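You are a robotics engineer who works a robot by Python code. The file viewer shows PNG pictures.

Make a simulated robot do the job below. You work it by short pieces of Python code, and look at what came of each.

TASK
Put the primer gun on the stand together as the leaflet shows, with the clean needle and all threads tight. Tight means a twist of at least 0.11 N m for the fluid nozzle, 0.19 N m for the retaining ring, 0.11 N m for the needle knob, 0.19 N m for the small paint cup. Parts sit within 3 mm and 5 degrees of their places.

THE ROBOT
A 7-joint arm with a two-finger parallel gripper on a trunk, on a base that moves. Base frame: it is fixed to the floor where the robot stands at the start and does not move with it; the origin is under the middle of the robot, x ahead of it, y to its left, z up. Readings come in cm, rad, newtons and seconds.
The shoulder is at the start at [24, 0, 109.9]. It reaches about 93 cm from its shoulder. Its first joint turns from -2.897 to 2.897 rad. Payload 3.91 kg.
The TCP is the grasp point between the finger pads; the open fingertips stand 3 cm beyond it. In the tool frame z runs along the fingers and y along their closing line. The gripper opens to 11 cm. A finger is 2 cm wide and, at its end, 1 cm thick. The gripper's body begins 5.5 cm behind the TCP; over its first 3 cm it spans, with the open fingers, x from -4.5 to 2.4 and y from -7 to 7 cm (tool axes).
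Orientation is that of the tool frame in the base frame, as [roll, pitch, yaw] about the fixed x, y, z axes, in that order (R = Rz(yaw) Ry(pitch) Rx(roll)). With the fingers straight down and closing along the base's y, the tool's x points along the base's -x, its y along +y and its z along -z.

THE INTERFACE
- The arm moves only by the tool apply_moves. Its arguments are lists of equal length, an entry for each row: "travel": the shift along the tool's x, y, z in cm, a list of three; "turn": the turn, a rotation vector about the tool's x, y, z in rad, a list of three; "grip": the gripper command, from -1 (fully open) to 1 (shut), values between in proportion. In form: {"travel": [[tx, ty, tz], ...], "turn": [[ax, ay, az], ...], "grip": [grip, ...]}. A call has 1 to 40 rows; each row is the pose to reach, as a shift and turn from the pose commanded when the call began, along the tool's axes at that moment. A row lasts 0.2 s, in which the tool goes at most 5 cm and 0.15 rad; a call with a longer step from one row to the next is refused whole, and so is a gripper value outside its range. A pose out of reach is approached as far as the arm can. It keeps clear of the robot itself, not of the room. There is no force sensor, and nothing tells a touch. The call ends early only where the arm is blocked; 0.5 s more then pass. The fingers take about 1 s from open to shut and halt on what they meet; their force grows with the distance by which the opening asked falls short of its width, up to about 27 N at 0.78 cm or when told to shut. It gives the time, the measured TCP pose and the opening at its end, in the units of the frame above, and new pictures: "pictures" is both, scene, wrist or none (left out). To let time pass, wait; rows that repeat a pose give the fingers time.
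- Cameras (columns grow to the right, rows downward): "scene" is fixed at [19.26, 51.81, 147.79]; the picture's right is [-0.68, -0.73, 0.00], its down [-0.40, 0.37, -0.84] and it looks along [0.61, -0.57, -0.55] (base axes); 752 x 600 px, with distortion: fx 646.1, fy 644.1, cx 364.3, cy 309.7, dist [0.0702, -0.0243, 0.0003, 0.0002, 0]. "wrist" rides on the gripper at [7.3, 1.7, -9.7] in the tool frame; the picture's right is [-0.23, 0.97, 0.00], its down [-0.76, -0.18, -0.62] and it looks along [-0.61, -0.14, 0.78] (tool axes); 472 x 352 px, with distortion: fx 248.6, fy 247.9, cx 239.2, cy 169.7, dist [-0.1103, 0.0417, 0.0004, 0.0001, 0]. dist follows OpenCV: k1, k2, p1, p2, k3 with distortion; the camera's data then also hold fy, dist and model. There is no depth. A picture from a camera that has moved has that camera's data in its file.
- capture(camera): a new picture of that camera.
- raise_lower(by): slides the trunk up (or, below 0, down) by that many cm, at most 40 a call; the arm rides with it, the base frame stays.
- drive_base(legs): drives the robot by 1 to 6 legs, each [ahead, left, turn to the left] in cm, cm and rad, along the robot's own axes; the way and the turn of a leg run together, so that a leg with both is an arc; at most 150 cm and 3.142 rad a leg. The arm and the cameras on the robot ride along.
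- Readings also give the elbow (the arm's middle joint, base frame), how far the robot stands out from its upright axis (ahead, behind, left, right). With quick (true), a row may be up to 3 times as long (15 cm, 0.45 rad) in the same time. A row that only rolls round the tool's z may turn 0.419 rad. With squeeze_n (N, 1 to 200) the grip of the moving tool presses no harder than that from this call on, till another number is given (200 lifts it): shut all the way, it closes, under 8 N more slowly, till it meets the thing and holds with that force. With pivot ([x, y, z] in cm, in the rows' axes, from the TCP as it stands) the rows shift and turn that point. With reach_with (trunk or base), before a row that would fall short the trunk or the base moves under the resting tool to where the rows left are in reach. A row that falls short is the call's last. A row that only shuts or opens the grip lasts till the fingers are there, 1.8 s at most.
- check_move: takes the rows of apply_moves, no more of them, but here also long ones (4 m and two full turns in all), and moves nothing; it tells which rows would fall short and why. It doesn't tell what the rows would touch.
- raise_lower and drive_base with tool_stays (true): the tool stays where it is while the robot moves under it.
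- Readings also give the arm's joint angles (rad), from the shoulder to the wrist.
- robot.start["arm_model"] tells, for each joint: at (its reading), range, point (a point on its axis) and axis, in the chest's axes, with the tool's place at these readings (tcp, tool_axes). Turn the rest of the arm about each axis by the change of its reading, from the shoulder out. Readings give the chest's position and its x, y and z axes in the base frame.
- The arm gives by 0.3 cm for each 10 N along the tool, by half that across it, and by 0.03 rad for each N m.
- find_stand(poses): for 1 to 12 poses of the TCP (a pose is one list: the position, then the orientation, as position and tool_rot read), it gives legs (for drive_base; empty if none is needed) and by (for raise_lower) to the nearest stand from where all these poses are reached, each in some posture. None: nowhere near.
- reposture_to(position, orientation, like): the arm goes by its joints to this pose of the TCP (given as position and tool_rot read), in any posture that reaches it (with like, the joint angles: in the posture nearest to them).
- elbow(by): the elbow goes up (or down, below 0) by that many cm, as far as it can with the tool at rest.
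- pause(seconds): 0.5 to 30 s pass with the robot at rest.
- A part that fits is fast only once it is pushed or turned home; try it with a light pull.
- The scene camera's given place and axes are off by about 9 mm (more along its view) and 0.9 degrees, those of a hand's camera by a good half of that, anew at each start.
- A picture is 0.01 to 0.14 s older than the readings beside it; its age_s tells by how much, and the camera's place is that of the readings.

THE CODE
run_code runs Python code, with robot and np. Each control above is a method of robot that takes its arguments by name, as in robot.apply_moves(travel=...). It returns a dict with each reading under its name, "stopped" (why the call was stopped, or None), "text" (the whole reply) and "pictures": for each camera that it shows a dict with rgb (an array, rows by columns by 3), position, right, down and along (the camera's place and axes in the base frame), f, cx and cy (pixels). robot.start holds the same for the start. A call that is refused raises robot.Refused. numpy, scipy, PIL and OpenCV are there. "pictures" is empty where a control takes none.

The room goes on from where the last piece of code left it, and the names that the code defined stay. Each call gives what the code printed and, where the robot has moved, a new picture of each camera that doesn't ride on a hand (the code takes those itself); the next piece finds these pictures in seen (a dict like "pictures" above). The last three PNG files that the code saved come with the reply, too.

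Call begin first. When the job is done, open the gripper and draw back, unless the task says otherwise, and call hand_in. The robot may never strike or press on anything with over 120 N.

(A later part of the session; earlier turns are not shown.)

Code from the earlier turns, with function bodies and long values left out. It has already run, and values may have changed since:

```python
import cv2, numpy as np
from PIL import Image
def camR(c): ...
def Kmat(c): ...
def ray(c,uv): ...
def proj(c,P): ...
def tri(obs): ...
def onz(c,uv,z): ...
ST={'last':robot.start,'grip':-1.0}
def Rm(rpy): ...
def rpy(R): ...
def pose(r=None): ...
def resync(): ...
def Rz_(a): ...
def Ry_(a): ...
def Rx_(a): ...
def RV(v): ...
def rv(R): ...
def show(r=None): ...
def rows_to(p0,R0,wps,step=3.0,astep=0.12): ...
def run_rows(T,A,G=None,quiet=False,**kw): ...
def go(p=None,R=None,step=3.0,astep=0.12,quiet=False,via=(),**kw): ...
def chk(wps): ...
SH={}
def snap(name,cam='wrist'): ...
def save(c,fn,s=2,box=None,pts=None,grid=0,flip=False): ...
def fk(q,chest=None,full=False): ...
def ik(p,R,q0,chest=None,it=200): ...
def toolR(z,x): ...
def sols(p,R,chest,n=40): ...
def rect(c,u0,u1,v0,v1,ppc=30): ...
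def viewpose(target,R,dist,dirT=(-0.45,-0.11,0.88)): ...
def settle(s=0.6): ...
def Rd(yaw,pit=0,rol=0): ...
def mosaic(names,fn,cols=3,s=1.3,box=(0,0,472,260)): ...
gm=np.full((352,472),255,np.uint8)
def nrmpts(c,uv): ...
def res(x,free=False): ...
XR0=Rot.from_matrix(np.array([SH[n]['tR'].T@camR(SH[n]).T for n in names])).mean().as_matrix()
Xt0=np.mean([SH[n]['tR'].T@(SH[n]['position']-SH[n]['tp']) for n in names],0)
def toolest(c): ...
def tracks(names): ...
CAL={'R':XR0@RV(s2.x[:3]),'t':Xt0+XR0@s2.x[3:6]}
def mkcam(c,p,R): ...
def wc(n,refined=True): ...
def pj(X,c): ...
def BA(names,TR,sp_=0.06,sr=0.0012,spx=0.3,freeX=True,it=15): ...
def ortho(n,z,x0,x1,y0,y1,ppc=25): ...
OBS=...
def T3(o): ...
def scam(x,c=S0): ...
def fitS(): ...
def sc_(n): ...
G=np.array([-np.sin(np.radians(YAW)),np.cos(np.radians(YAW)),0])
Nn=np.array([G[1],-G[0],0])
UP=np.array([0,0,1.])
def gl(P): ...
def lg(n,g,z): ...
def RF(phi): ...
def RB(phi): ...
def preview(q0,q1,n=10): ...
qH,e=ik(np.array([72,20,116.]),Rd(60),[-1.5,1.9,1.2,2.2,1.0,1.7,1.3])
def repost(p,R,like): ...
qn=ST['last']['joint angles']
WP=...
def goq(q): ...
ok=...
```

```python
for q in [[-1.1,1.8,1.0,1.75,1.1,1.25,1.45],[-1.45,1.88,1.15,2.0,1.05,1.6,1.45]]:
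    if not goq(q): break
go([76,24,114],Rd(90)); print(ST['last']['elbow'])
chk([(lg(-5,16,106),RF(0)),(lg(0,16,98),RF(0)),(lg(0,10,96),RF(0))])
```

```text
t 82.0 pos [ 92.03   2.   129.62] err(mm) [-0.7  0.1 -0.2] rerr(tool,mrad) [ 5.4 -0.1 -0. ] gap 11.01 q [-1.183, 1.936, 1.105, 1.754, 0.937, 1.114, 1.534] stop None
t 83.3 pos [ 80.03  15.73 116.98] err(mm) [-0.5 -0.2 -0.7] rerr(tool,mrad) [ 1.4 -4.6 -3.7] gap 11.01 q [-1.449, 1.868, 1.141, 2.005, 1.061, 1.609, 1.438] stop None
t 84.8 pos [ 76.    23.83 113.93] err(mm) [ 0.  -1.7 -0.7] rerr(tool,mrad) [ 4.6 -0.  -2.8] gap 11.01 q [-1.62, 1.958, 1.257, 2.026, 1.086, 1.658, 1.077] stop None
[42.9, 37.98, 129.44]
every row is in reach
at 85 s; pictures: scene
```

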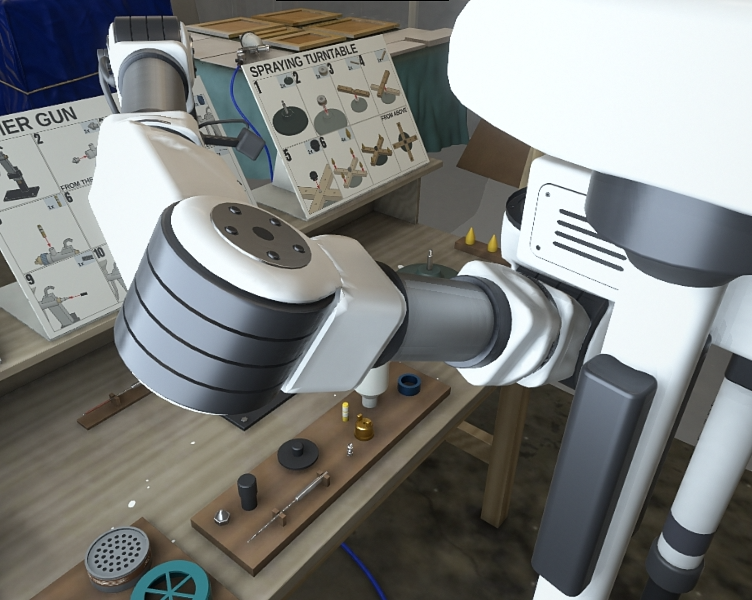

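```python
go(lg(-5,16,106),RF(0)); print(ST['last']['elbow'])
go(lg(0,13,96),RF(0),step=2); settle(); show(); print(ST['last']['elbow']); snap('f0'); snap('sf0','scene'); save('f0','p1.png',2)
```

```text
t 88.0 pos [ 82.58  28.   105.7 ] err(mm) [ 0.7 -0.9 -3. ] rerr(tool,mrad) [3.8 0.1 0.8] gap 11.01 q [-1.557, 1.141, 1.312, 1.456, 0.456, 1.623, 1.389] stop None
[45.14, 38.36, 101.02]
t 89.6 pos [87.97 26.03 96.1 ] err(mm) [0.8 1.8 1. ] rerr(tool,mrad) [ 1.8 -0.6  2.7] gap 11.01 q [-1.386, 1.054, 1.361, 1.222, 0.555, 1.641, 1.574] stop None
t 90.2 pos [87.97 26.06 96.13] err(mm) [0.8 2.1 1.3] rerr(tool,mrad) [ 1.8 -2.4  2.9] gap 11.01 q [-1.386, 1.056, 1.361, 1.222, 0.555, 1.641, 1.573] stop None
[50.51, 35.29, 97.95]
at 90 s; pictures: scene, p1.png
```

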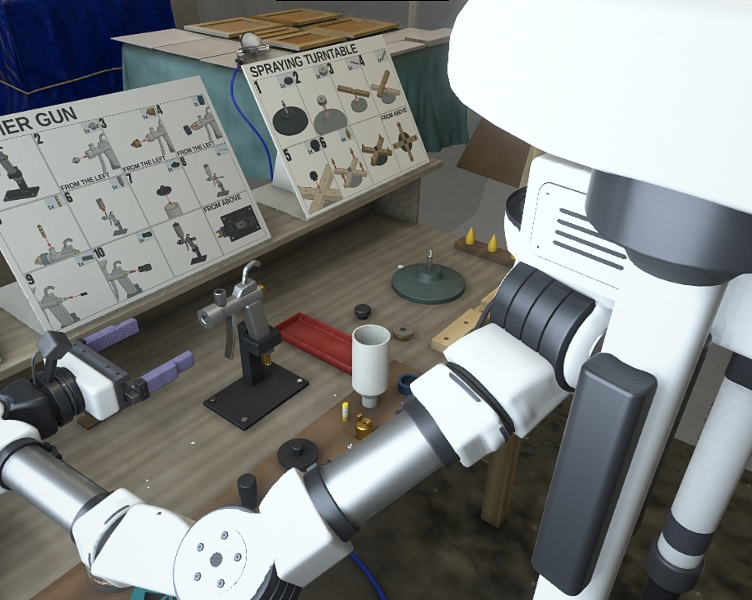

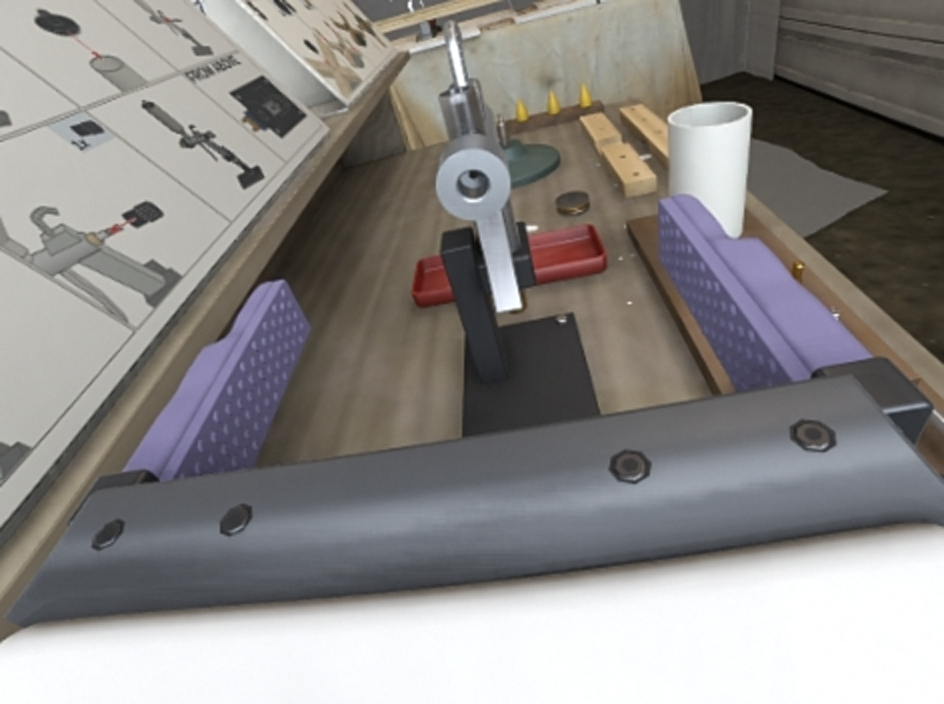

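```python
for nm,p,R in [('f1',lg(0,5,96),RF(0)),('f2',lg(0,5,96),RF(70)),('f3',lg(-2,1,97),RF(70)),('f4',lg(-1,5,97),RF(-40)),('f5',lg(0,0,97.5),RF(10))]:
    go(p,R,step=1.5,quiet=True); settle(0.8); show(); snap(nm); snap('s'+nm,'scene')
    if ST['last']['stopped']: break
go(lg(0,10,96),RF(0),step=1.5); print(ST['last']['elbow'])
mosaic(['f1','f2','f3','f4','f5'],'m.png',3,2.2,(100,0,380,240))
```

```text
t 92.6 pos [89.1  17.8  95.88] err(mm) [ 0.4 -1.4 -1.2] rerr(tool,mrad) [ 2.8 -2.3  3. ] gap 11.01 q [-1.393, 0.997, 1.415, 1.435, 0.6, 1.442, 1.518] stop None
t 95.9 pos [89.05 17.99 95.99] err(mm) [-0.1  0.5 -0.1] rerr(tool,mrad) [-0.9 -0.9 -0.9] gap 11.01 q [-1.33, 0.822, 1.169, 1.431, 0.815, 1.564, 2.602] stop None
t 98.0 pos [87.63 13.76 97.  ] err(mm) [-0.4  0.7  0. ] rerr(tool,mrad) [-0.9 -0.9 -0.9] gap 11.01 q [-1.384, 0.777, 1.225, 1.599, 0.846, 1.471, 2.531] stop None
t 102.4 pos [88.12 17.73 97.01] err(mm) [ 0.5 -0.6  0.1] rerr(tool,mrad) [-2.   1.5 -2.7] gap 11.01 q [-1.436, 1.112, 1.548, 1.484, 0.452, 1.379, 0.89] stop None
t 105.2 pos [89.91 12.98 97.56] err(mm) [ 1.2 -0.1  0.6] rerr(tool,mrad) [-4.5 -2.7 -4.8] gap 11.01 q [-1.36, 0.949, 1.379, 1.545, 0.668, 1.351, 1.597] stop None
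t 106.9 pos [88.35 22.83 95.96] err(mm) [ 0.2 -0.5 -0.4] rerr(tool,mrad) [-0.2 -2.   4.3] gap 11.01 q [-1.396, 1.025, 1.374, 1.316, 0.579, 1.569, 1.545] stop None
[50.01, 34.97, 97.04]
at 107 s; pictures: scene, m.png
```

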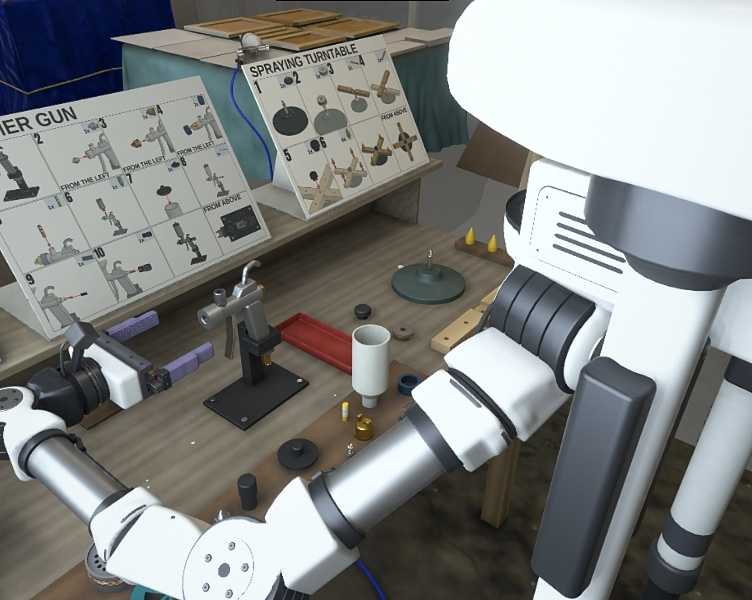

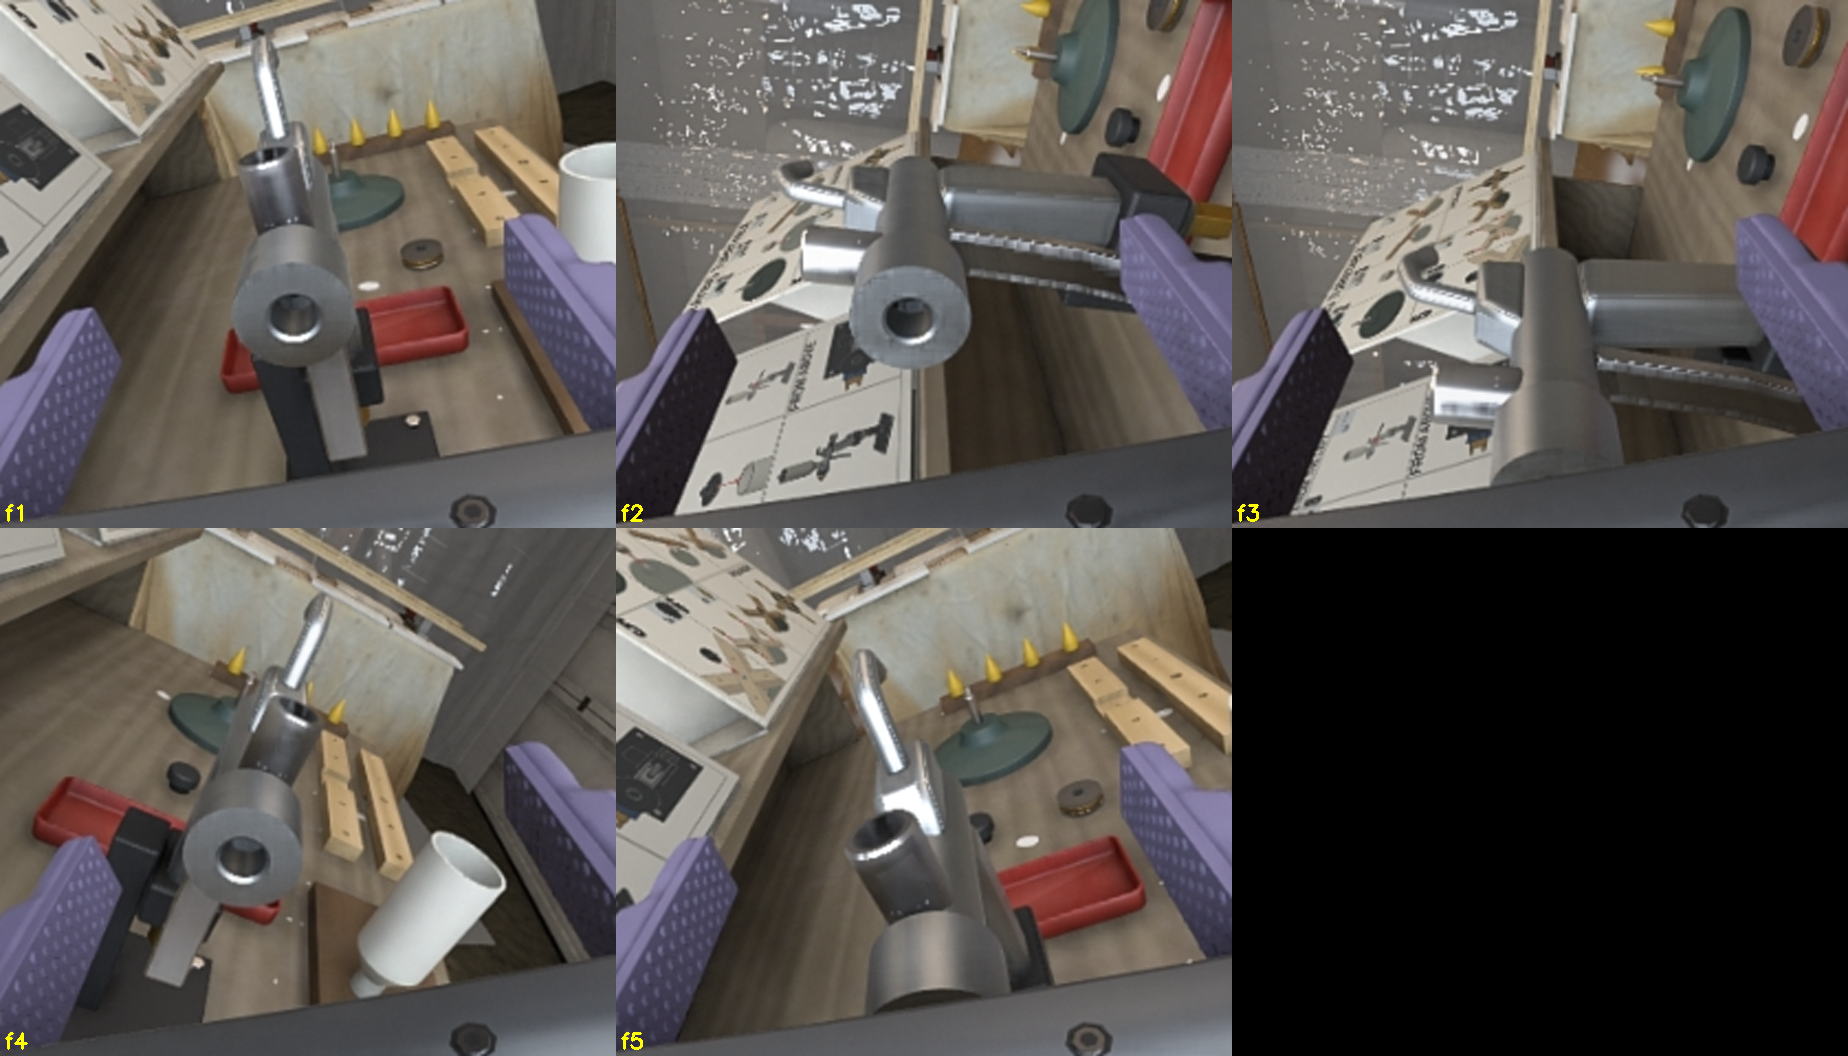

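```python
from scipy.ndimage import map_coordinates, gaussian_filter
def unit(v): v=np.array(v,float); return v/np.linalg.norm(v)
def circ(C,ax,r,cam,part='all',n=40):
    ax=unit(ax); v=cam['position']-C; e1=v-ax*(v@ax); d=np.linalg.norm(e1); e1=e1/d; e2=np.cross(ax,e1)
    h=np.arccos(min(0.999,r/d))
    t={'all':np.linspace(0,2*np.pi,n,endpoint=False),'near':np.linspace(-h,h,n//2),'far':np.linspace(h,2*np.pi-h,n//2)}[part]
    return C+r*(np.cos(t)[:,None]*e1+np.sin(t)[:,None]*e2)
def sil(C0,C1,r0,r1,cam,n=10):
    L=np.linalg.norm(C1-C0); ax=(C1-C0)/L; v=cam['position']-C0; s=v@ax; e1=v-ax*s; d=np.linalg.norm(e1); e1/=d; e2=np.cross(ax,e1)
    h=np.arccos(np.clip((r0+(r1-r0)*s/L)/d,-.999,.999)); t=np.linspace(0,1,n)[:,None]
    return [C0+(C1-C0)*t+(r0+(r1-r0)*t)*(np.cos(h)*e1+sg*np.sin(h)*e2) for sg in (1,-1)]
def edges(cam,curves,w):
    if 'g' not in cam: cam['g']=[gaussian_filter(cam['rgb'][...,k].astype(float),0.5) for k in range(3)]
    out=[]
    for P in curves:
        uv=proj(cam,P); t=np.gradient(uv,axis=0); t/=np.linalg.norm(t,axis=1)[:,None]+1e-9; nn=np.c_[-t[:,1],t[:,0]]
        s=np.arange(-w-.5,w+.51,0.1); g=0
        for k in range(3):
            pr=sum(map_coordinates(cam['g'][k],[uv[:,1,None]+o*t[:,1,None]+s*nn[:,1,None],uv[:,0,None]+o*t[:,0,None]+s*nn[:,0,None]],order=3,mode='nearest') for o in(-.7,0,.7))/3
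            g=g+np.gradient(pr,0.1,axis=1)**2
        g=np.sqrt(g); i=np.argmax(g*np.exp(-s**2/(2*(1.2*w)**2)),1); st=g[np.arange(len(i)),i]
        ok=(i>2)&(i<len(s)-3)&(st>5)&(uv[:,0]>2)&(uv[:,1]>2)&(uv[:,0]<cam['rgb'].shape[1]-3)&(uv[:,1]<cam['rgb'].shape[0]-3)
        if cam.get('usemask',True) and cam['rgb'].shape[0]==352:
            ii=np.clip(uv.round().astype(int),0,[471,351]); ok&=cam.get('mask',gm)[ii[:,1],ii[:,0]]>0
        out.append((uv+s[i][:,None]*nn,nn,ok*np.minimum(st/20,1)**.5))
    return [np.concatenate([o[k] for o in out]) for k in range(3)]
def fit(model,x0,cams,sig,ws=(3,2,1.3,1.3),verbose=True):
    x0=np.array(x0,float);x=x0.copy();sig=np.array(sig,float)
    for w_ in ws:
        E=[edges(c,model(x,c),w_) for c in cams]
        def rr(x): return np.concatenate([((proj(c,np.concatenate(model(x,c)))-e[0])*e[1]).sum(1)*e[2] for c,e in zip(cams,E)])
        for k in range(4):
            r=rr(x); wt=1/np.sqrt(1+(r/(0.3*w_))**2)/0.5
            J=np.array([(rr(x+1e-4*np.eye(len(x))[i])-r)/1e-4 for i in range(len(x))]).T*wt[:,None]
            H=J.T@J+np.diag(1/sig**2); x=x-np.linalg.solve(H,J.T@(r*wt)+(x-x0)/sig**2)
    if verbose: print('fit',x,'sd',np.sqrt(np.diag(np.linalg.inv(H))),'med',np.round(np.median(np.abs(r[r!=0])),2),(r!=0).sum())
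    return x
def over(model,x,cams,fn,half=45,s=5,cols=3,ctr=None):
    ims=[]
    for c in cams:
        uv=proj(c,np.concatenate(model(x,c))); m=(uv.min(0)+uv.max(0))/2 if ctr is None else proj(c,ctr)[0]
        H_,W_=c['rgb'].shape[:2]; x0=int(np.clip(m[0]-half,0,W_-2*half));y0=int(np.clip(m[1]-half,0,H_-2*half))
        ims.append(save(c,None,s,(x0,y0,x0+2*half,y0+2*half),pts=uv))
    cols=min(cols,len(ims))
    while len(ims)%cols: ims.append(np.zeros_like(ims[0]))
    Image.fromarray(np.vstack([np.hstack(ims[i:i+cols]) for i in range(0,len(ims),cols)])).save(fn)
def W(n): c=wc(n); c['name']=n; return c
names=['a1','a2','b1','b2','c1','c2','c3','c4']+[f'd{i}' for i in range(1,10)]+['e1','e2','e3','e4']+[f'f{i}' for i in range(6)]
TR=tracks(names); PT,y=BA(names,TR); print(CAL['t'],rv(XR0.T@CAL['R'])*1000); print(y[-6:]*[10,10,10,1e3,1e3,1e3])
def mgun(x,c):
    n,g,z,r,rb,L,rbar,gi,zi,ri,rib,ya,pi_=x
    ax=unit(G+ya*Nn+pi_*UP); C=lg(n,g,z); cv=[]
    if (c['position']-C)@ax>1 and c['name'] not in('f3','f5'): cv+=[circ(C,ax,r,c),circ(C,ax,rb,c,n=24)]
    else: cv+=[circ(C,ax,r,c,'near')]
    cv+=sil(C-0.1*ax,C-(L-0.1)*ax,r,r,c,8)+[circ(C-L*ax,ax,r,c,'near')]
    if c['name'][0]!='f' or c['name'] in('f2','f3'): cv+=sil(C-(L+1.8)*ax,C-(L+7)*ax,rbar,rbar,c,12)
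    I=lg(n,gi,zi)-ya*(g-gi)*Nn
    if c['position'][2]>zi+2: cv+=[circ(I,UP,ri,c,n=24)]
    cv+=sil(I-0.1*UP,I-1.5*UP,ri,ri,c,6)
    return cv
cams=[W(n) for n in ['f0','f1','f2','f3','f4','f5','d1','d2','d3','d4','e1','e4']]
xg=fit(mgun,[0.1,3.12,95.92,1.45,0.6,2.1,1.1,0,99.25,0.78,0.5,0,0],cams,[.3]*11+[.02,.02])
over(mgun,xg,cams,'m.png',55,4,4)
```

```text
obs 3138 pts 1158 med px 0.16484174892766432 dX [-0.053 -0.099  0.144  0.343  0.419 -0.28 ] sd [0.189 0.173 0.249 0.416 0.369 0.487]
[ 7.213  1.865 -9.949] [7.154 7.296 2.167]
[[ 0.147 -0.231 -0.314 -0.771  0.06   0.581]
 [-0.046  0.473  0.407  0.144  0.529  0.41 ]
 [ 0.534 -0.303 -0.457  0.685  0.715 -0.337]
 [ 0.938 -0.033 -0.203  0.824  0.179 -0.099]
 [-0.17   0.162  0.33   0.083 -1.436 -0.8  ]
 [ 0.534  0.264  0.466 -0.158  0.636 -0.398]]
fit [ 0.06   3.21  96.018  1.539  0.641  2.211  1.194  0.049 99.209  0.643  0.5   -0.002  0.016] sd [0.003 0.005 0.004 0.002 0.005 0.008 0.007 0.007 0.005 0.004 0.3   0.001 0.002] med 0.31 1348
at 107 s; pictures: m.png
```

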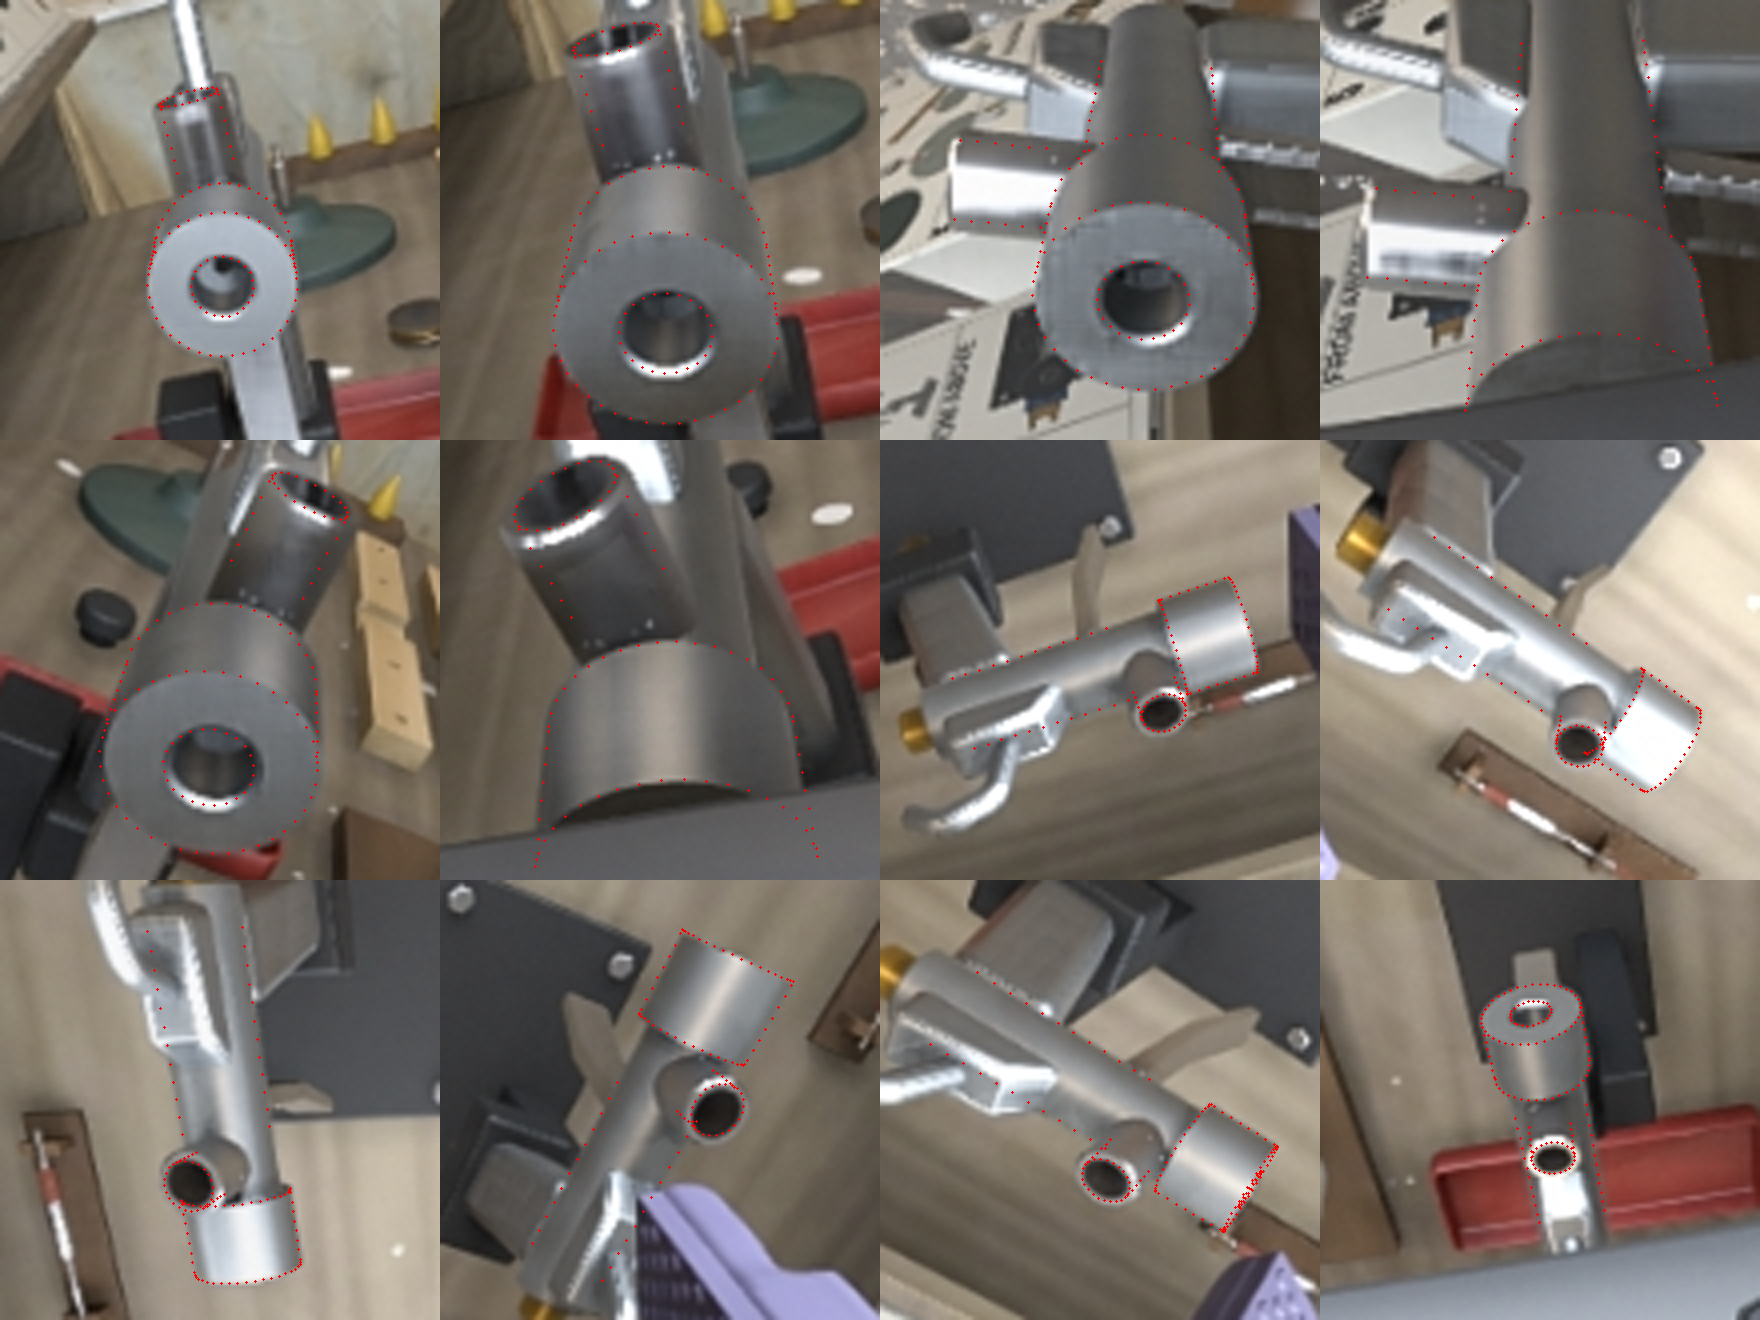

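```python
GF=lg(0.06,3.21,96.0)
def to_down(p,yaw):
    go(lg(-6,16,106),RF(0),quiet=True); go([p[0],max(p[1],18),103],Rd(98),quiet=True); go([p[0],p[1],103],Rd(yaw),quiet=True); go(p,quiet=True); show(); print('elbow',ST['last']['elbow'])
NZ=np.array([71.70,26.38,78.55])
to_down([71.7,26.4,90],98)
for nm,p,R in [('g1',[71.7,26.4,87],Rd(98)),('g2',[71.7,26.4,87],Rd(190)),('g3',[71.7,26.4,87],Rd(10))]:
    go(p,R,step=1.5,astep=0.14,quiet=True); settle(0.8); show(); snap(nm); snap('s'+nm,'scene')
    if ST['last']['stopped']: break
mosaic(['g1','g2','g3'],'m.png',3,3.2,(140,20,330,210))
```

```text
t 113.5 pos [71.83 26.33 90.  ] err(mm) [ 1.3 -0.7  0. ] rerr(tool,mrad) [-0.6  1.  -2.2] gap 11.01 q [-1.716, 1.676, 1.752, 2.25, 1.604, 1.363, 0.902] stop None
elbow [39.69, 41.04, 118.13]
t 115.2 pos [71.73 26.3  87.05] err(mm) [ 0.3 -1.   0.5] rerr(tool,mrad) [-0.6  1.  -2.2] gap 11.01 q [-1.702, 1.641, 1.824, 2.234, 1.674, 1.328, 0.894] stop None
t 118.8 pos [71.73 26.43 87.02] err(mm) [0.3 0.3 0.2] rerr(tool,mrad) [-3.6 -0.   1.5] gap 11.01 q [-1.723, 1.597, 1.761, 2.239, 1.667, 1.403, -0.698] stop None
t 124.5 pos [71.73 26.46 87.  ] err(mm) [0.3 0.6 0. ] rerr(tool,mrad) [ 0.6 -0.  -1.1] gap 11.01 q [-1.703, 1.7, 1.805, 2.241, 1.614, 1.307, 2.435] stop None
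at 124 s; pictures: scene, m.png
```

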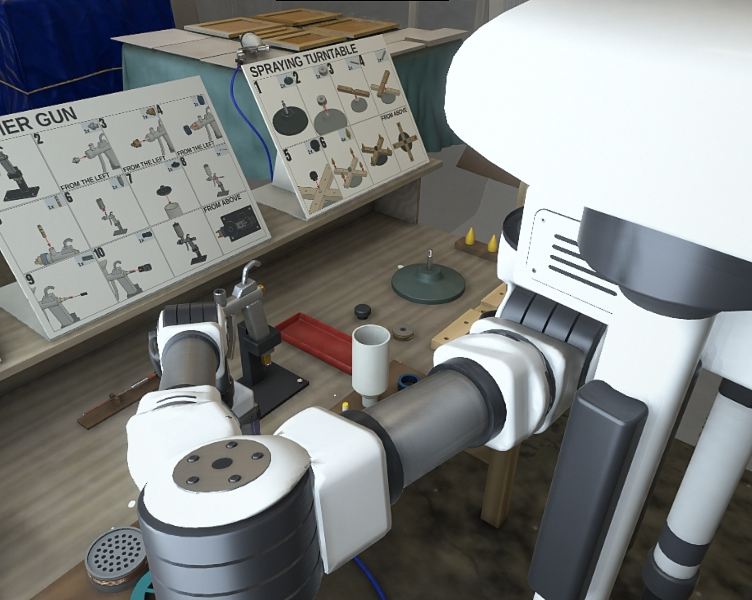

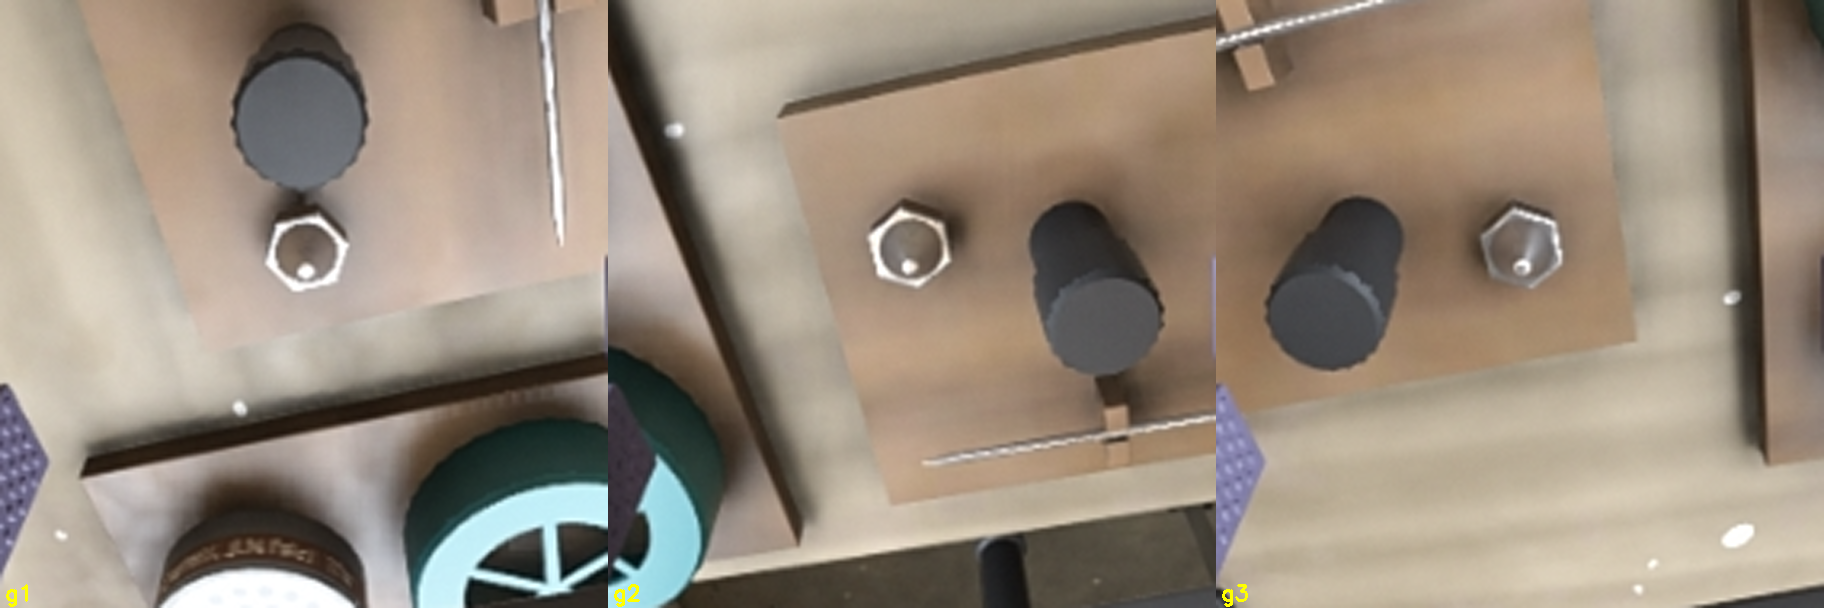

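```python
def line(a,b,n=8,m=0.15): return a+(b-a)*np.linspace(m,1-m,n)[:,None]
def mhex(x,c):
    cx,cy,z,af,th,zt,rt=x; V=[np.array([cx+af/np.sqrt(3)*np.cos(th+np.pi/6+k*np.pi/3),cy+af/np.sqrt(3)*np.sin(th+np.pi/6+k*np.pi/3),z]) for k in range(7)]
    return [line(V[k],V[k+1],6) for k in range(6)]+[circ(np.array([cx,cy,zt]),UP,rt,c,n=12)]
cams=[W(n) for n in ['g1','g2','g3']]
xh=fit(mhex,[71.7,26.38,78.5,1.8,np.radians(38.4),79.6,0.17],cams,[.3,.3,.3,.2,.2,.3,.1]); print(np.degrees(xh[4]))
over(mhex,xh,cams,'m.png',24,10)
def mp(x,y,col,box=(140,20),s=3.2,w=608): return ((x-col*w+.5)/s-.5+box[0],(y+.5)/s-.5+box[1])
print(T3(dict(g1=mp(206,350,0),g2=mp(780,118,1),g3=mp(1637,341,2))))
print(T3(dict(g1=mp(561,245,0),g2=mp(924,463,1))))
print(T3(dict(g1=mp(240,408,0),g2=mp(674,130,1),g3=mp(1732,297,2))))
def mknob(x,c):
    cx,cy,z,r=x; return [circ(np.array([cx,cy,z]),UP,r,c)]
xk=fit(mknob,[71.38,22.35,82.4,1.15],cams,[.3]*4)
```

```text
fit [71.687 26.471 78.279  1.817  0.662 79.351  0.166] sd [0.006 0.006 0.017 0.009 0.018 0.028 0.008] med 0.17 142
37.9334860306433
(array([74.78 , 29.368, 77.487]), [0.07, 0.07, 0.11])
(array([65.553, 26.46 , 78.893]), [0.03, 0.03])
(array([74.349, 32.336, 75.929]), [0.04, 0.02, 0.04])
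fit [71.396 22.451 82.339  1.139] sd [0.006 0.006 0.013 0.004] med 0.31 115
at 124 s; pictures: m.png
```

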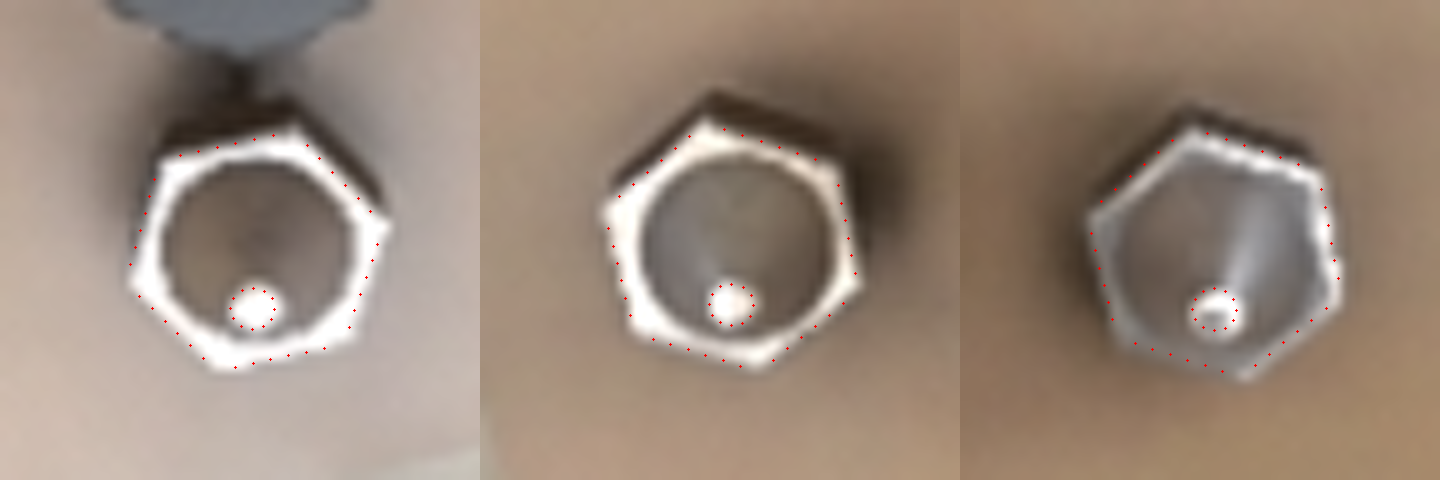

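```python
names=['a1','a2','b1','b2','c1','c2','c3','c4']+[f'd{i}' for i in range(1,10)]+['e1','e2','e3','e4']+[f'f{i}' for i in range(6)]+['g1','g2','g3']
TR=tracks(names)
for k,o in OBS.items():
    if k in('cuptop','sprtop','ntip','ntail','nsl','bc2','washer'): continue
    o=dict(o)
    if k=='noztip': o.update({n:tuple(proj(W(n),[xh[0],xh[1],xh[5]])[0]) for n in ['g1','g2','g3']})
    if k=='knobtop': o.update({n:tuple(proj(W(n),xk[:3])[0]) for n in ['g1','g2','g3']})
    TR.append((T3(o)[0],[(names.index(n),)+tuple(uv) for n,uv in o.items()]))
PT,y=BA(names,TR); print(CAL['t'],rv(XR0.T@CAL['R'])*1000); print(y[-3:]*[10,10,10,1e3,1e3,1e3])
cams=[W(n) for n in ['g1','g2','g3']]
xh=fit(mhex,xh,cams,[.3,.3,.3,.2,.2,.3,.1]); xk=fit(mknob,xk,cams,[.3]*4)
print(T3(dict(g1=mp(206,350,0),g2=mp(780,118,1),g3=mp(1637,341,2))),T3(dict(g1=mp(240,408,0),g2=mp(674,130,1),g3=mp(1732,297,2))))
for k in ['noztip','knobtop','drop1','drop2','bc0','bc1','bolt2']: print(k,T3(OBS[k]))
def toolcam(n): return mkcam(SH[n],np.zeros(3),np.eye(3))
c=toolcam('g2'); pts=[[x,sg*5.5,z] for sg in(1,-1) for x in np.linspace(-1,1,5) for z in (3,)]+[[x,sg*5.5,z] for sg in(1,-1) for x in (-1,1) for z in np.arange(-2,3,.5)]
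save(c,'p1.png',4,(90,70,400,230),pts=proj(c,pts))
```

```text
obs 3239 pts 1194 med px 0.16534237268672464 dX [ 0.082  0.029 -0.01  -0.209 -0.049 -0.085] sd [0.17  0.158 0.235 0.402 0.358 0.462]
[ 7.221  1.868 -9.95 ] [6.945 7.248 2.082]
[[-0.023 -0.181  0.16   0.815 -0.088  1.54 ]
 [-0.187 -0.032  0.244 -0.29   0.073  0.408]
 [-0.231 -0.144  0.436 -1.214  0.434 -1.849]]
fit [71.672 26.458 78.301  1.821  0.665 79.379  0.17 ] sd [0.006 0.006 0.016 0.009 0.017 0.027 0.007] med 0.15 143
fit [71.383 22.457 82.287  1.171] sd [0.006 0.006 0.014 0.005] med 0.42 117
(array([74.767, 29.352, 77.517]), [0.06, 0.06, 0.09]) (array([74.333, 32.317, 75.965]), [0.04, 0.01, 0.03])
noztip (array([71.692, 26.466, 79.375]), [0.01, 0.02, 0.01])
knobtop (array([71.365, 22.416, 82.293]), [0.07, 0.03, 0.05, 0.08])
drop1 (array([88.434, 21.386, 75.958]), [0.03, 0.02, 0.04, 0.04])
drop2 (array([82.37 , -2.015, 75.942]), [0.05, 0.03, 0.04, 0.02])
bc0 (array([ 69.627, -16.836,  77.422]), [0.03, 0.03])
bc1 (array([62.948, 27.604, 77.389]), [0.03, 0.03])
bolt2 (array([86.502, 13.303, 76.943]), [0.05, 0.04, 0.04, 0.02])
at 124 s; pictures: p1.png
```

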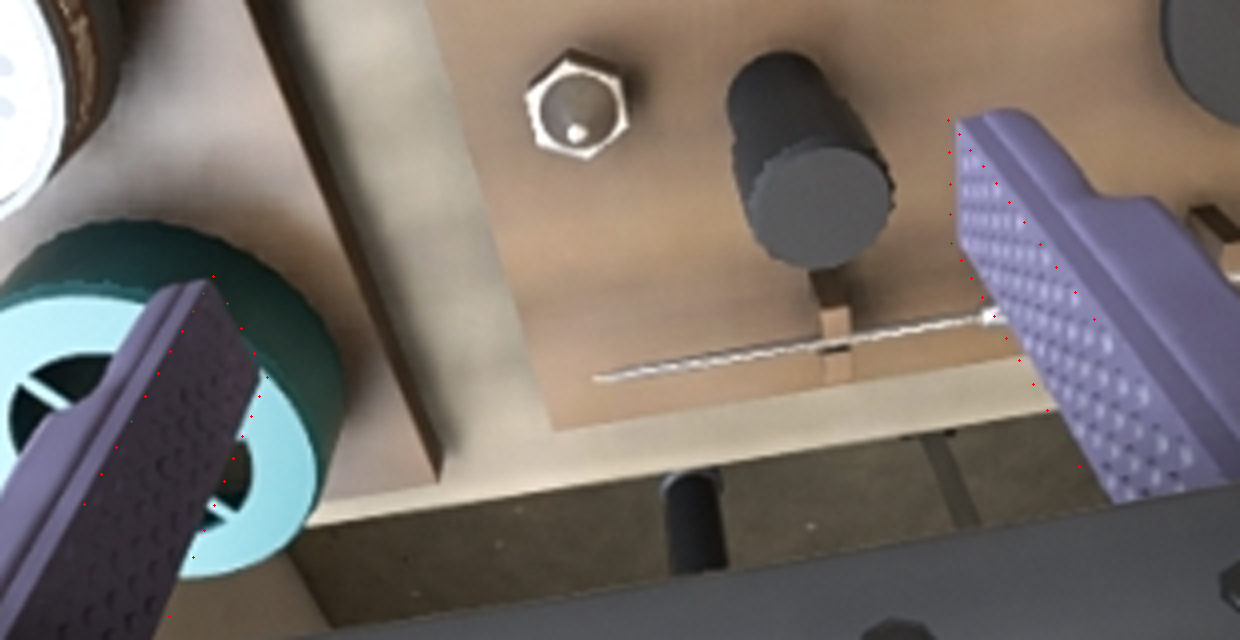

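```python
def gval(w): return float(np.clip(1-2*w/11,-1,1))
def grip(w,n=None,reps=1,quiet=False):
    kw={} if n is None else {'squeeze_n':n}
    g=gval(w); r=run_rows([ST['cp']]*reps,[ST['cR']]*reps,[g]*reps,quiet=True,**kw); settle(0.5)
    if not quiet: show()
    return r
def meas(name='tmp'):
    c=snap(name); p,R=toolest(c); return p,R
def servo(p,R,tol=0.06,n=3,step=1.0,name='tmp',verbose=True):
    p=np.array(p,float); go(p,R,step=step,quiet=True); settle(0.5)
    for k in range(n+1):
        pm,Rm_=meas(name); e=p-pm; er=rv(R@Rm_.T)
        if verbose: print('  servo err mm',np.round(e*10,1),'mrad',np.round(er*1e3,1))
        if k==n or (np.abs(e).max()<tol and np.abs(er).max()<0.005): break
        go(ST['cp']+0.8*e,RV(0.6*er)@ST['cR'],quiet=True); settle(0.5)
    return pm,Rm_
NZ=np.array([71.68,26.46,78.3])
go([71.68,26.46,87],Rd(68.4),quiet=True); grip(3.4)
servo([71.68,26.46,82.6],Rd(68.4),name='h1')
c=W('h1'); x=fit(mhex,xh,[c],[.3,.3,.001,.001,.2,.001,.001]); p,R=c['T']; print('hex in tool',R.T@(x[:3]-p))
c=toolcam('h1'); hg=SH['h1']['gap']/2; pts=[[x,sg*hg,z] for sg in(1,-1) for x in np.linspace(-1,1,5) for z in (3,)]+[[x,sg*hg,z] for sg in(1,-1) for x in (-1,1) for z in np.arange(-2,3,.5)]+[[0,0,z] for z in (3,4.3)]
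save(c,'p1.png',6,(160,60,330,210),pts=proj(c,pts),grid=10)
```

```text
t 128.2 pos [71.68 26.59 86.97] err(mm) [ 0.   1.3 -0.3] rerr(tool,mrad) [-1.6  2.  -0.8] gap 3.43 q [-1.705, 1.672, 1.801, 2.236, 1.634, 1.328, 1.417] stop None
  servo err mm [ 0.6  1.3 -0.7] mrad [ 0.8 -2.2 -1.8]
  servo err mm [ 0.9 -0.1  0.5] mrad [ 0.7 -2.4 -2.9]
  servo err mm [-1.7 -1.7  0.1] mrad [ 0.3 -1.7 -2.4]
  servo err mm [-0.2  1.5  0.3] mrad [-0.7 -2.   6.7]
fit [71.67  26.461 78.301  1.821  0.68  79.379  0.17 ] sd [0.008 0.008 0.001 0.001 0.025 0.001 0.001] med 0.11 48
hex in tool [-0.125  0.073  4.27 ]
at 133 s; pictures: scene, p1.png
```

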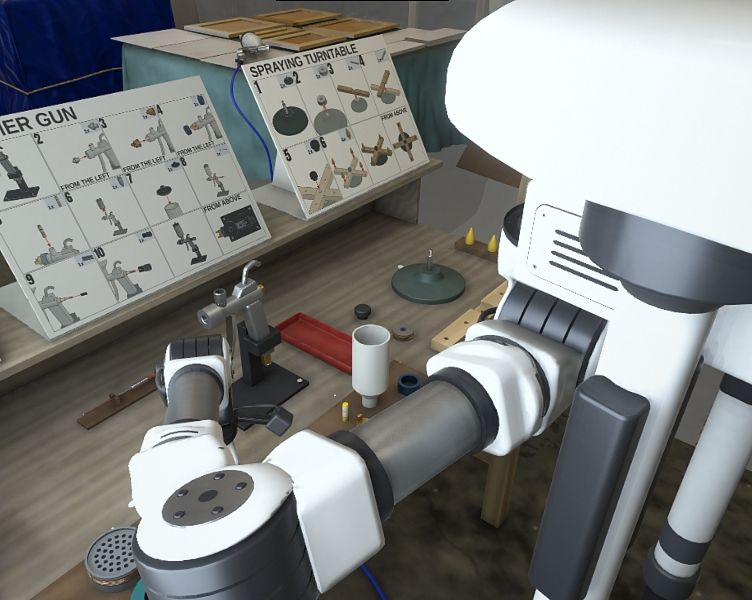

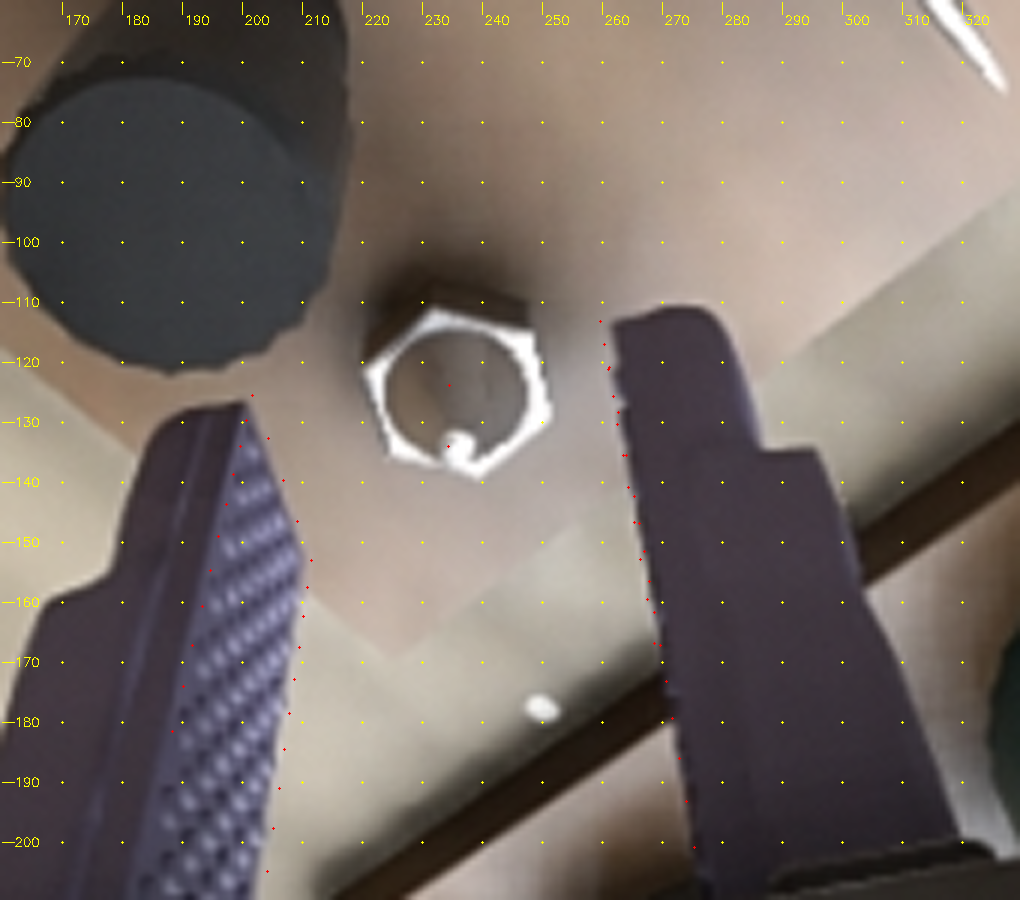

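```python
def servo(p,R,tol=0.06,n=4,step=0.6,name='tmp',verbose=True,gain=0.5,wt=(1,1,1),keep=False):
    p=np.array(p,float)
    if not keep: go(p,R,step=step,quiet=True); settle(0.5)
    for k in range(n+1):
        pm,Rm_=meas(name); e=p-pm; er=rv(R@Rm_.T)
        if verbose: print('  servo err(tool) mm',np.round(R.T@e*10,1),'mrad',np.round(R.T@er*1e3,1),'cmd off',np.round(R.T@(ST['cp']-p)*10,1))
        if k==n or (np.abs(R.T@e*np.array(wt)).max()<tol and np.abs(er).max()<0.008): break
        go(ST['cp']+gain*e,R,quiet=True); settle(0.5)
    return pm,Rm_
servo([71.68,26.46,80.72],Rd(68.4),name='h2',step=0.4)
c=W('h2'); x=fit(mhex,xh,[c],[.3,.3,.001,.001,.2,.001,.001]); p,R=c['T']; print('hex in tool',R.T@(x[:3]-p))
save('h2','p1.png',6,(160,60,330,210),grid=10)
```

```text
servo err(tool) mm [-0.5 -1.8 -0.9] mrad [ 2.  -1.6  2.7] cmd off [0. 0. 0.]
  servo err(tool) mm [ 1.6 -1.4  0.7] mrad [ 2.2 -0.3  2.9] cmd off [-0.3 -0.9 -0.5]
  servo err(tool) mm [ 0.7  1.3 -0. ] mrad [ 2.  -0.9  2.1] cmd off [ 0.5 -1.6 -0.1]
  servo err(tool) mm [-0.2  0.5 -0.1] mrad [ 2.2 -0.1  2.9] cmd off [ 0.9 -0.9 -0.1]
fit [71.656 26.593 78.301  1.821  0.685 79.379  0.17 ] sd [0.007 0.007 0.001 0.001 0.023 0.001 0.001] med 0.19 48
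hex in tool [-0.133  0.115  2.41 ]
at 138 s; pictures: scene, p1.png
```

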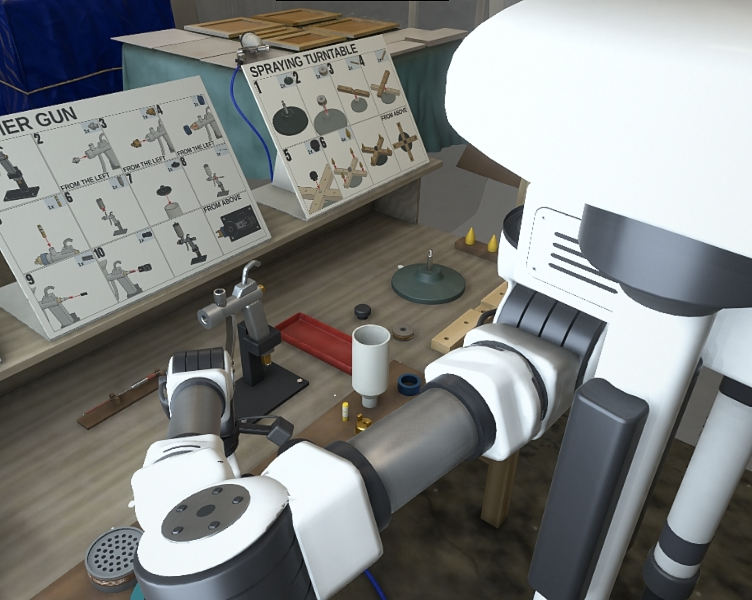

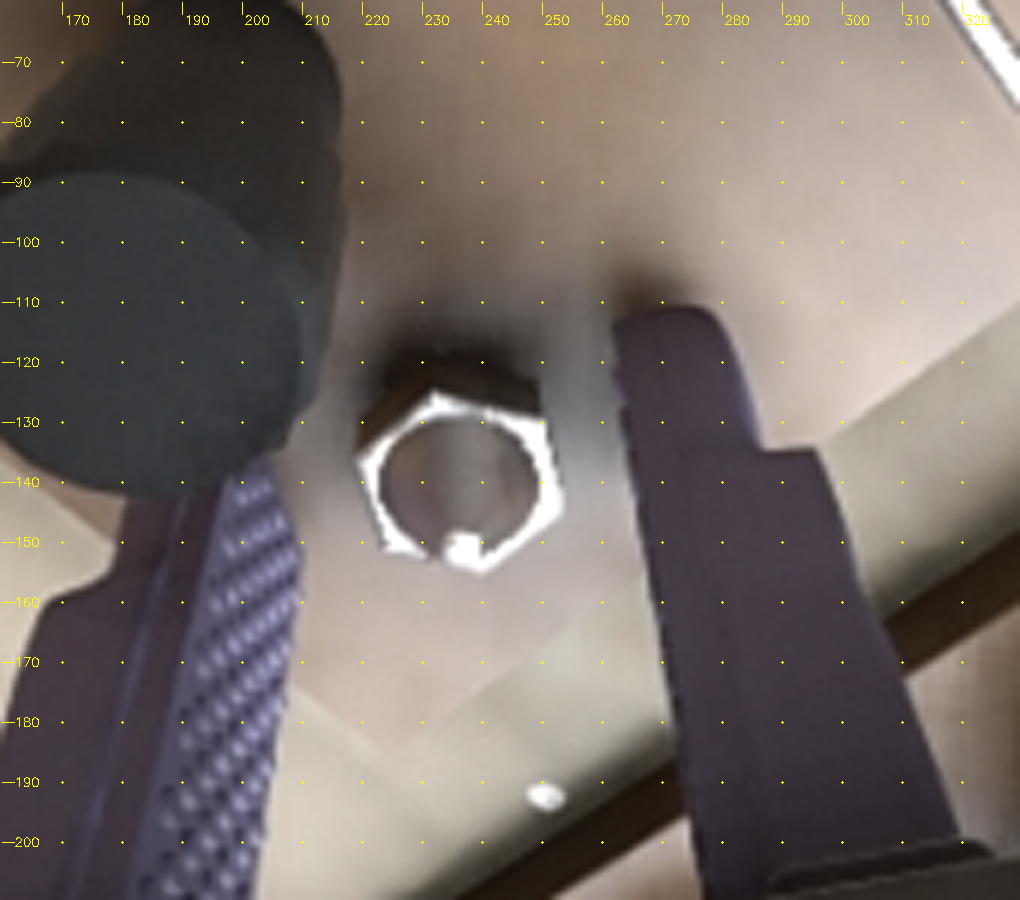

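```python
p0=ST['cp'].copy(); R0=ST['cR'].copy()
for d in [(0,0),(-0.1,0),(-0.2,0),(-0.2,0.1),(-0.2,0.2),(-0.1,0.2),(0,0.2),(0,0.1),(-0.1,0.1),(-0.1,0.1)]:
    go(p0+R0@np.array([d[0],d[1],0]),quiet=True); settle(0.5); c=snap('tmp')
    cc=mkcam(c,ST['cp'],ST['cR']); x=fit(mhex,xh,[cc],[.3,.3,.001,.001,.2,.001,.001],verbose=False,ws=(4,2,1.3))
    print(d,'vision: tool rel. to hex (mm)',np.round(R0.T@(ST['cp']-x[:3])*10,1)[:2],'cmd',np.round(R0.T@(ST['cp']-NZ)*10,1),'tcp read',np.round(R0.T@(c['tp']-NZ)*10,1),'cam read',np.round(R0.T@(c['position']-R0@Xt0-NZ)*10,1),'fk',np.round(R0.T@(fk(c['q'])[0]-NZ)*10,1))
```

```text
(0, 0) vision: tool rel. to hex (mm) [ 1.4 -1.2] cmd [  0.9  -0.9 -24.3] tcp read [  0.5   0.2 -24.5] cam read [ -0.1  -1.6 -23.8] fk [  1.3  -1.7 -24.3]
(-0.1, 0) vision: tool rel. to hex (mm) [ 0.5 -1.5] cmd [ -0.1  -0.9 -24.3] tcp read [  0.9  -2.4 -23.8] cam read [ -0.7  -0.9 -24.6] fk [  0.9  -1.5 -24.2]
(-0.2, 0) vision: tool rel. to hex (mm) [-0.8 -0.9] cmd [ -1.1  -0.9 -24.3] tcp read [ -2.1  -1.4 -24.3] cam read [ -1.2  -0.  -23.5] fk [ -0.6  -0.8 -24. ]
(-0.2, 0.1) vision: tool rel. to hex (mm) [-0.2  0.4] cmd [ -1.1   0.1 -24.3] tcp read [ -0.9   0.7 -25.6] cam read [ -0.9   0.8 -23.8] fk [ -0.7  -0.1 -24.5]
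(-0.2, 0.2) vision: tool rel. to hex (mm) [-0.5  1.4] cmd [ -1.1   1.1 -24.3] tcp read [ -0.1   2.  -24.6] cam read [ -1.7   2.8 -24.5] fk [ -0.    0.9 -24.3]
(-0.1, 0.2) vision: tool rel. to hex (mm) [0.8 0.8] cmd [ -0.1   1.1 -24.3] tcp read [  0.2   0.3 -24. ] cam read [ -0.6   2.3 -25.2] fk [  0.8   0.  -24.4]
(0, 0.2) vision: tool rel. to hex (mm) [0.8 0.8] cmd [  0.9   1.1 -24.3] tcp read [  0.2   0.3 -24. ] cam read [ -0.6   2.3 -25.2] fk [  0.8   0.  -24.4]
(0, 0.1) vision: tool rel. to hex (mm) [ 1.3 -0.6] cmd [  0.9   0.1 -24.3] tcp read [  1.3   0.1 -24. ] cam read [  1.1   0.3 -24.7] fk [  1.3  -0.5 -24.4]
(-0.1, 0.1) vision: tool rel. to hex (mm) [ 0.4 -0.9] cmd [ -0.1   0.1 -24.3] tcp read [  0.5  -0.7 -23.6] cam read [ -0.6  -2.2 -24.8] fk [ -0.   -1.  -24.5]
(-0.1, 0.1) vision: tool rel. to hex (mm) [ 0.4 -0.9] cmd [ -0.1   0.1 -24.3] tcp read [  0.5  -0.7 -23.6] cam read [ -0.6  -2.2 -24.8] fk [ -0.   -1.  -24.5]
at 147 s; pictures: scene
```

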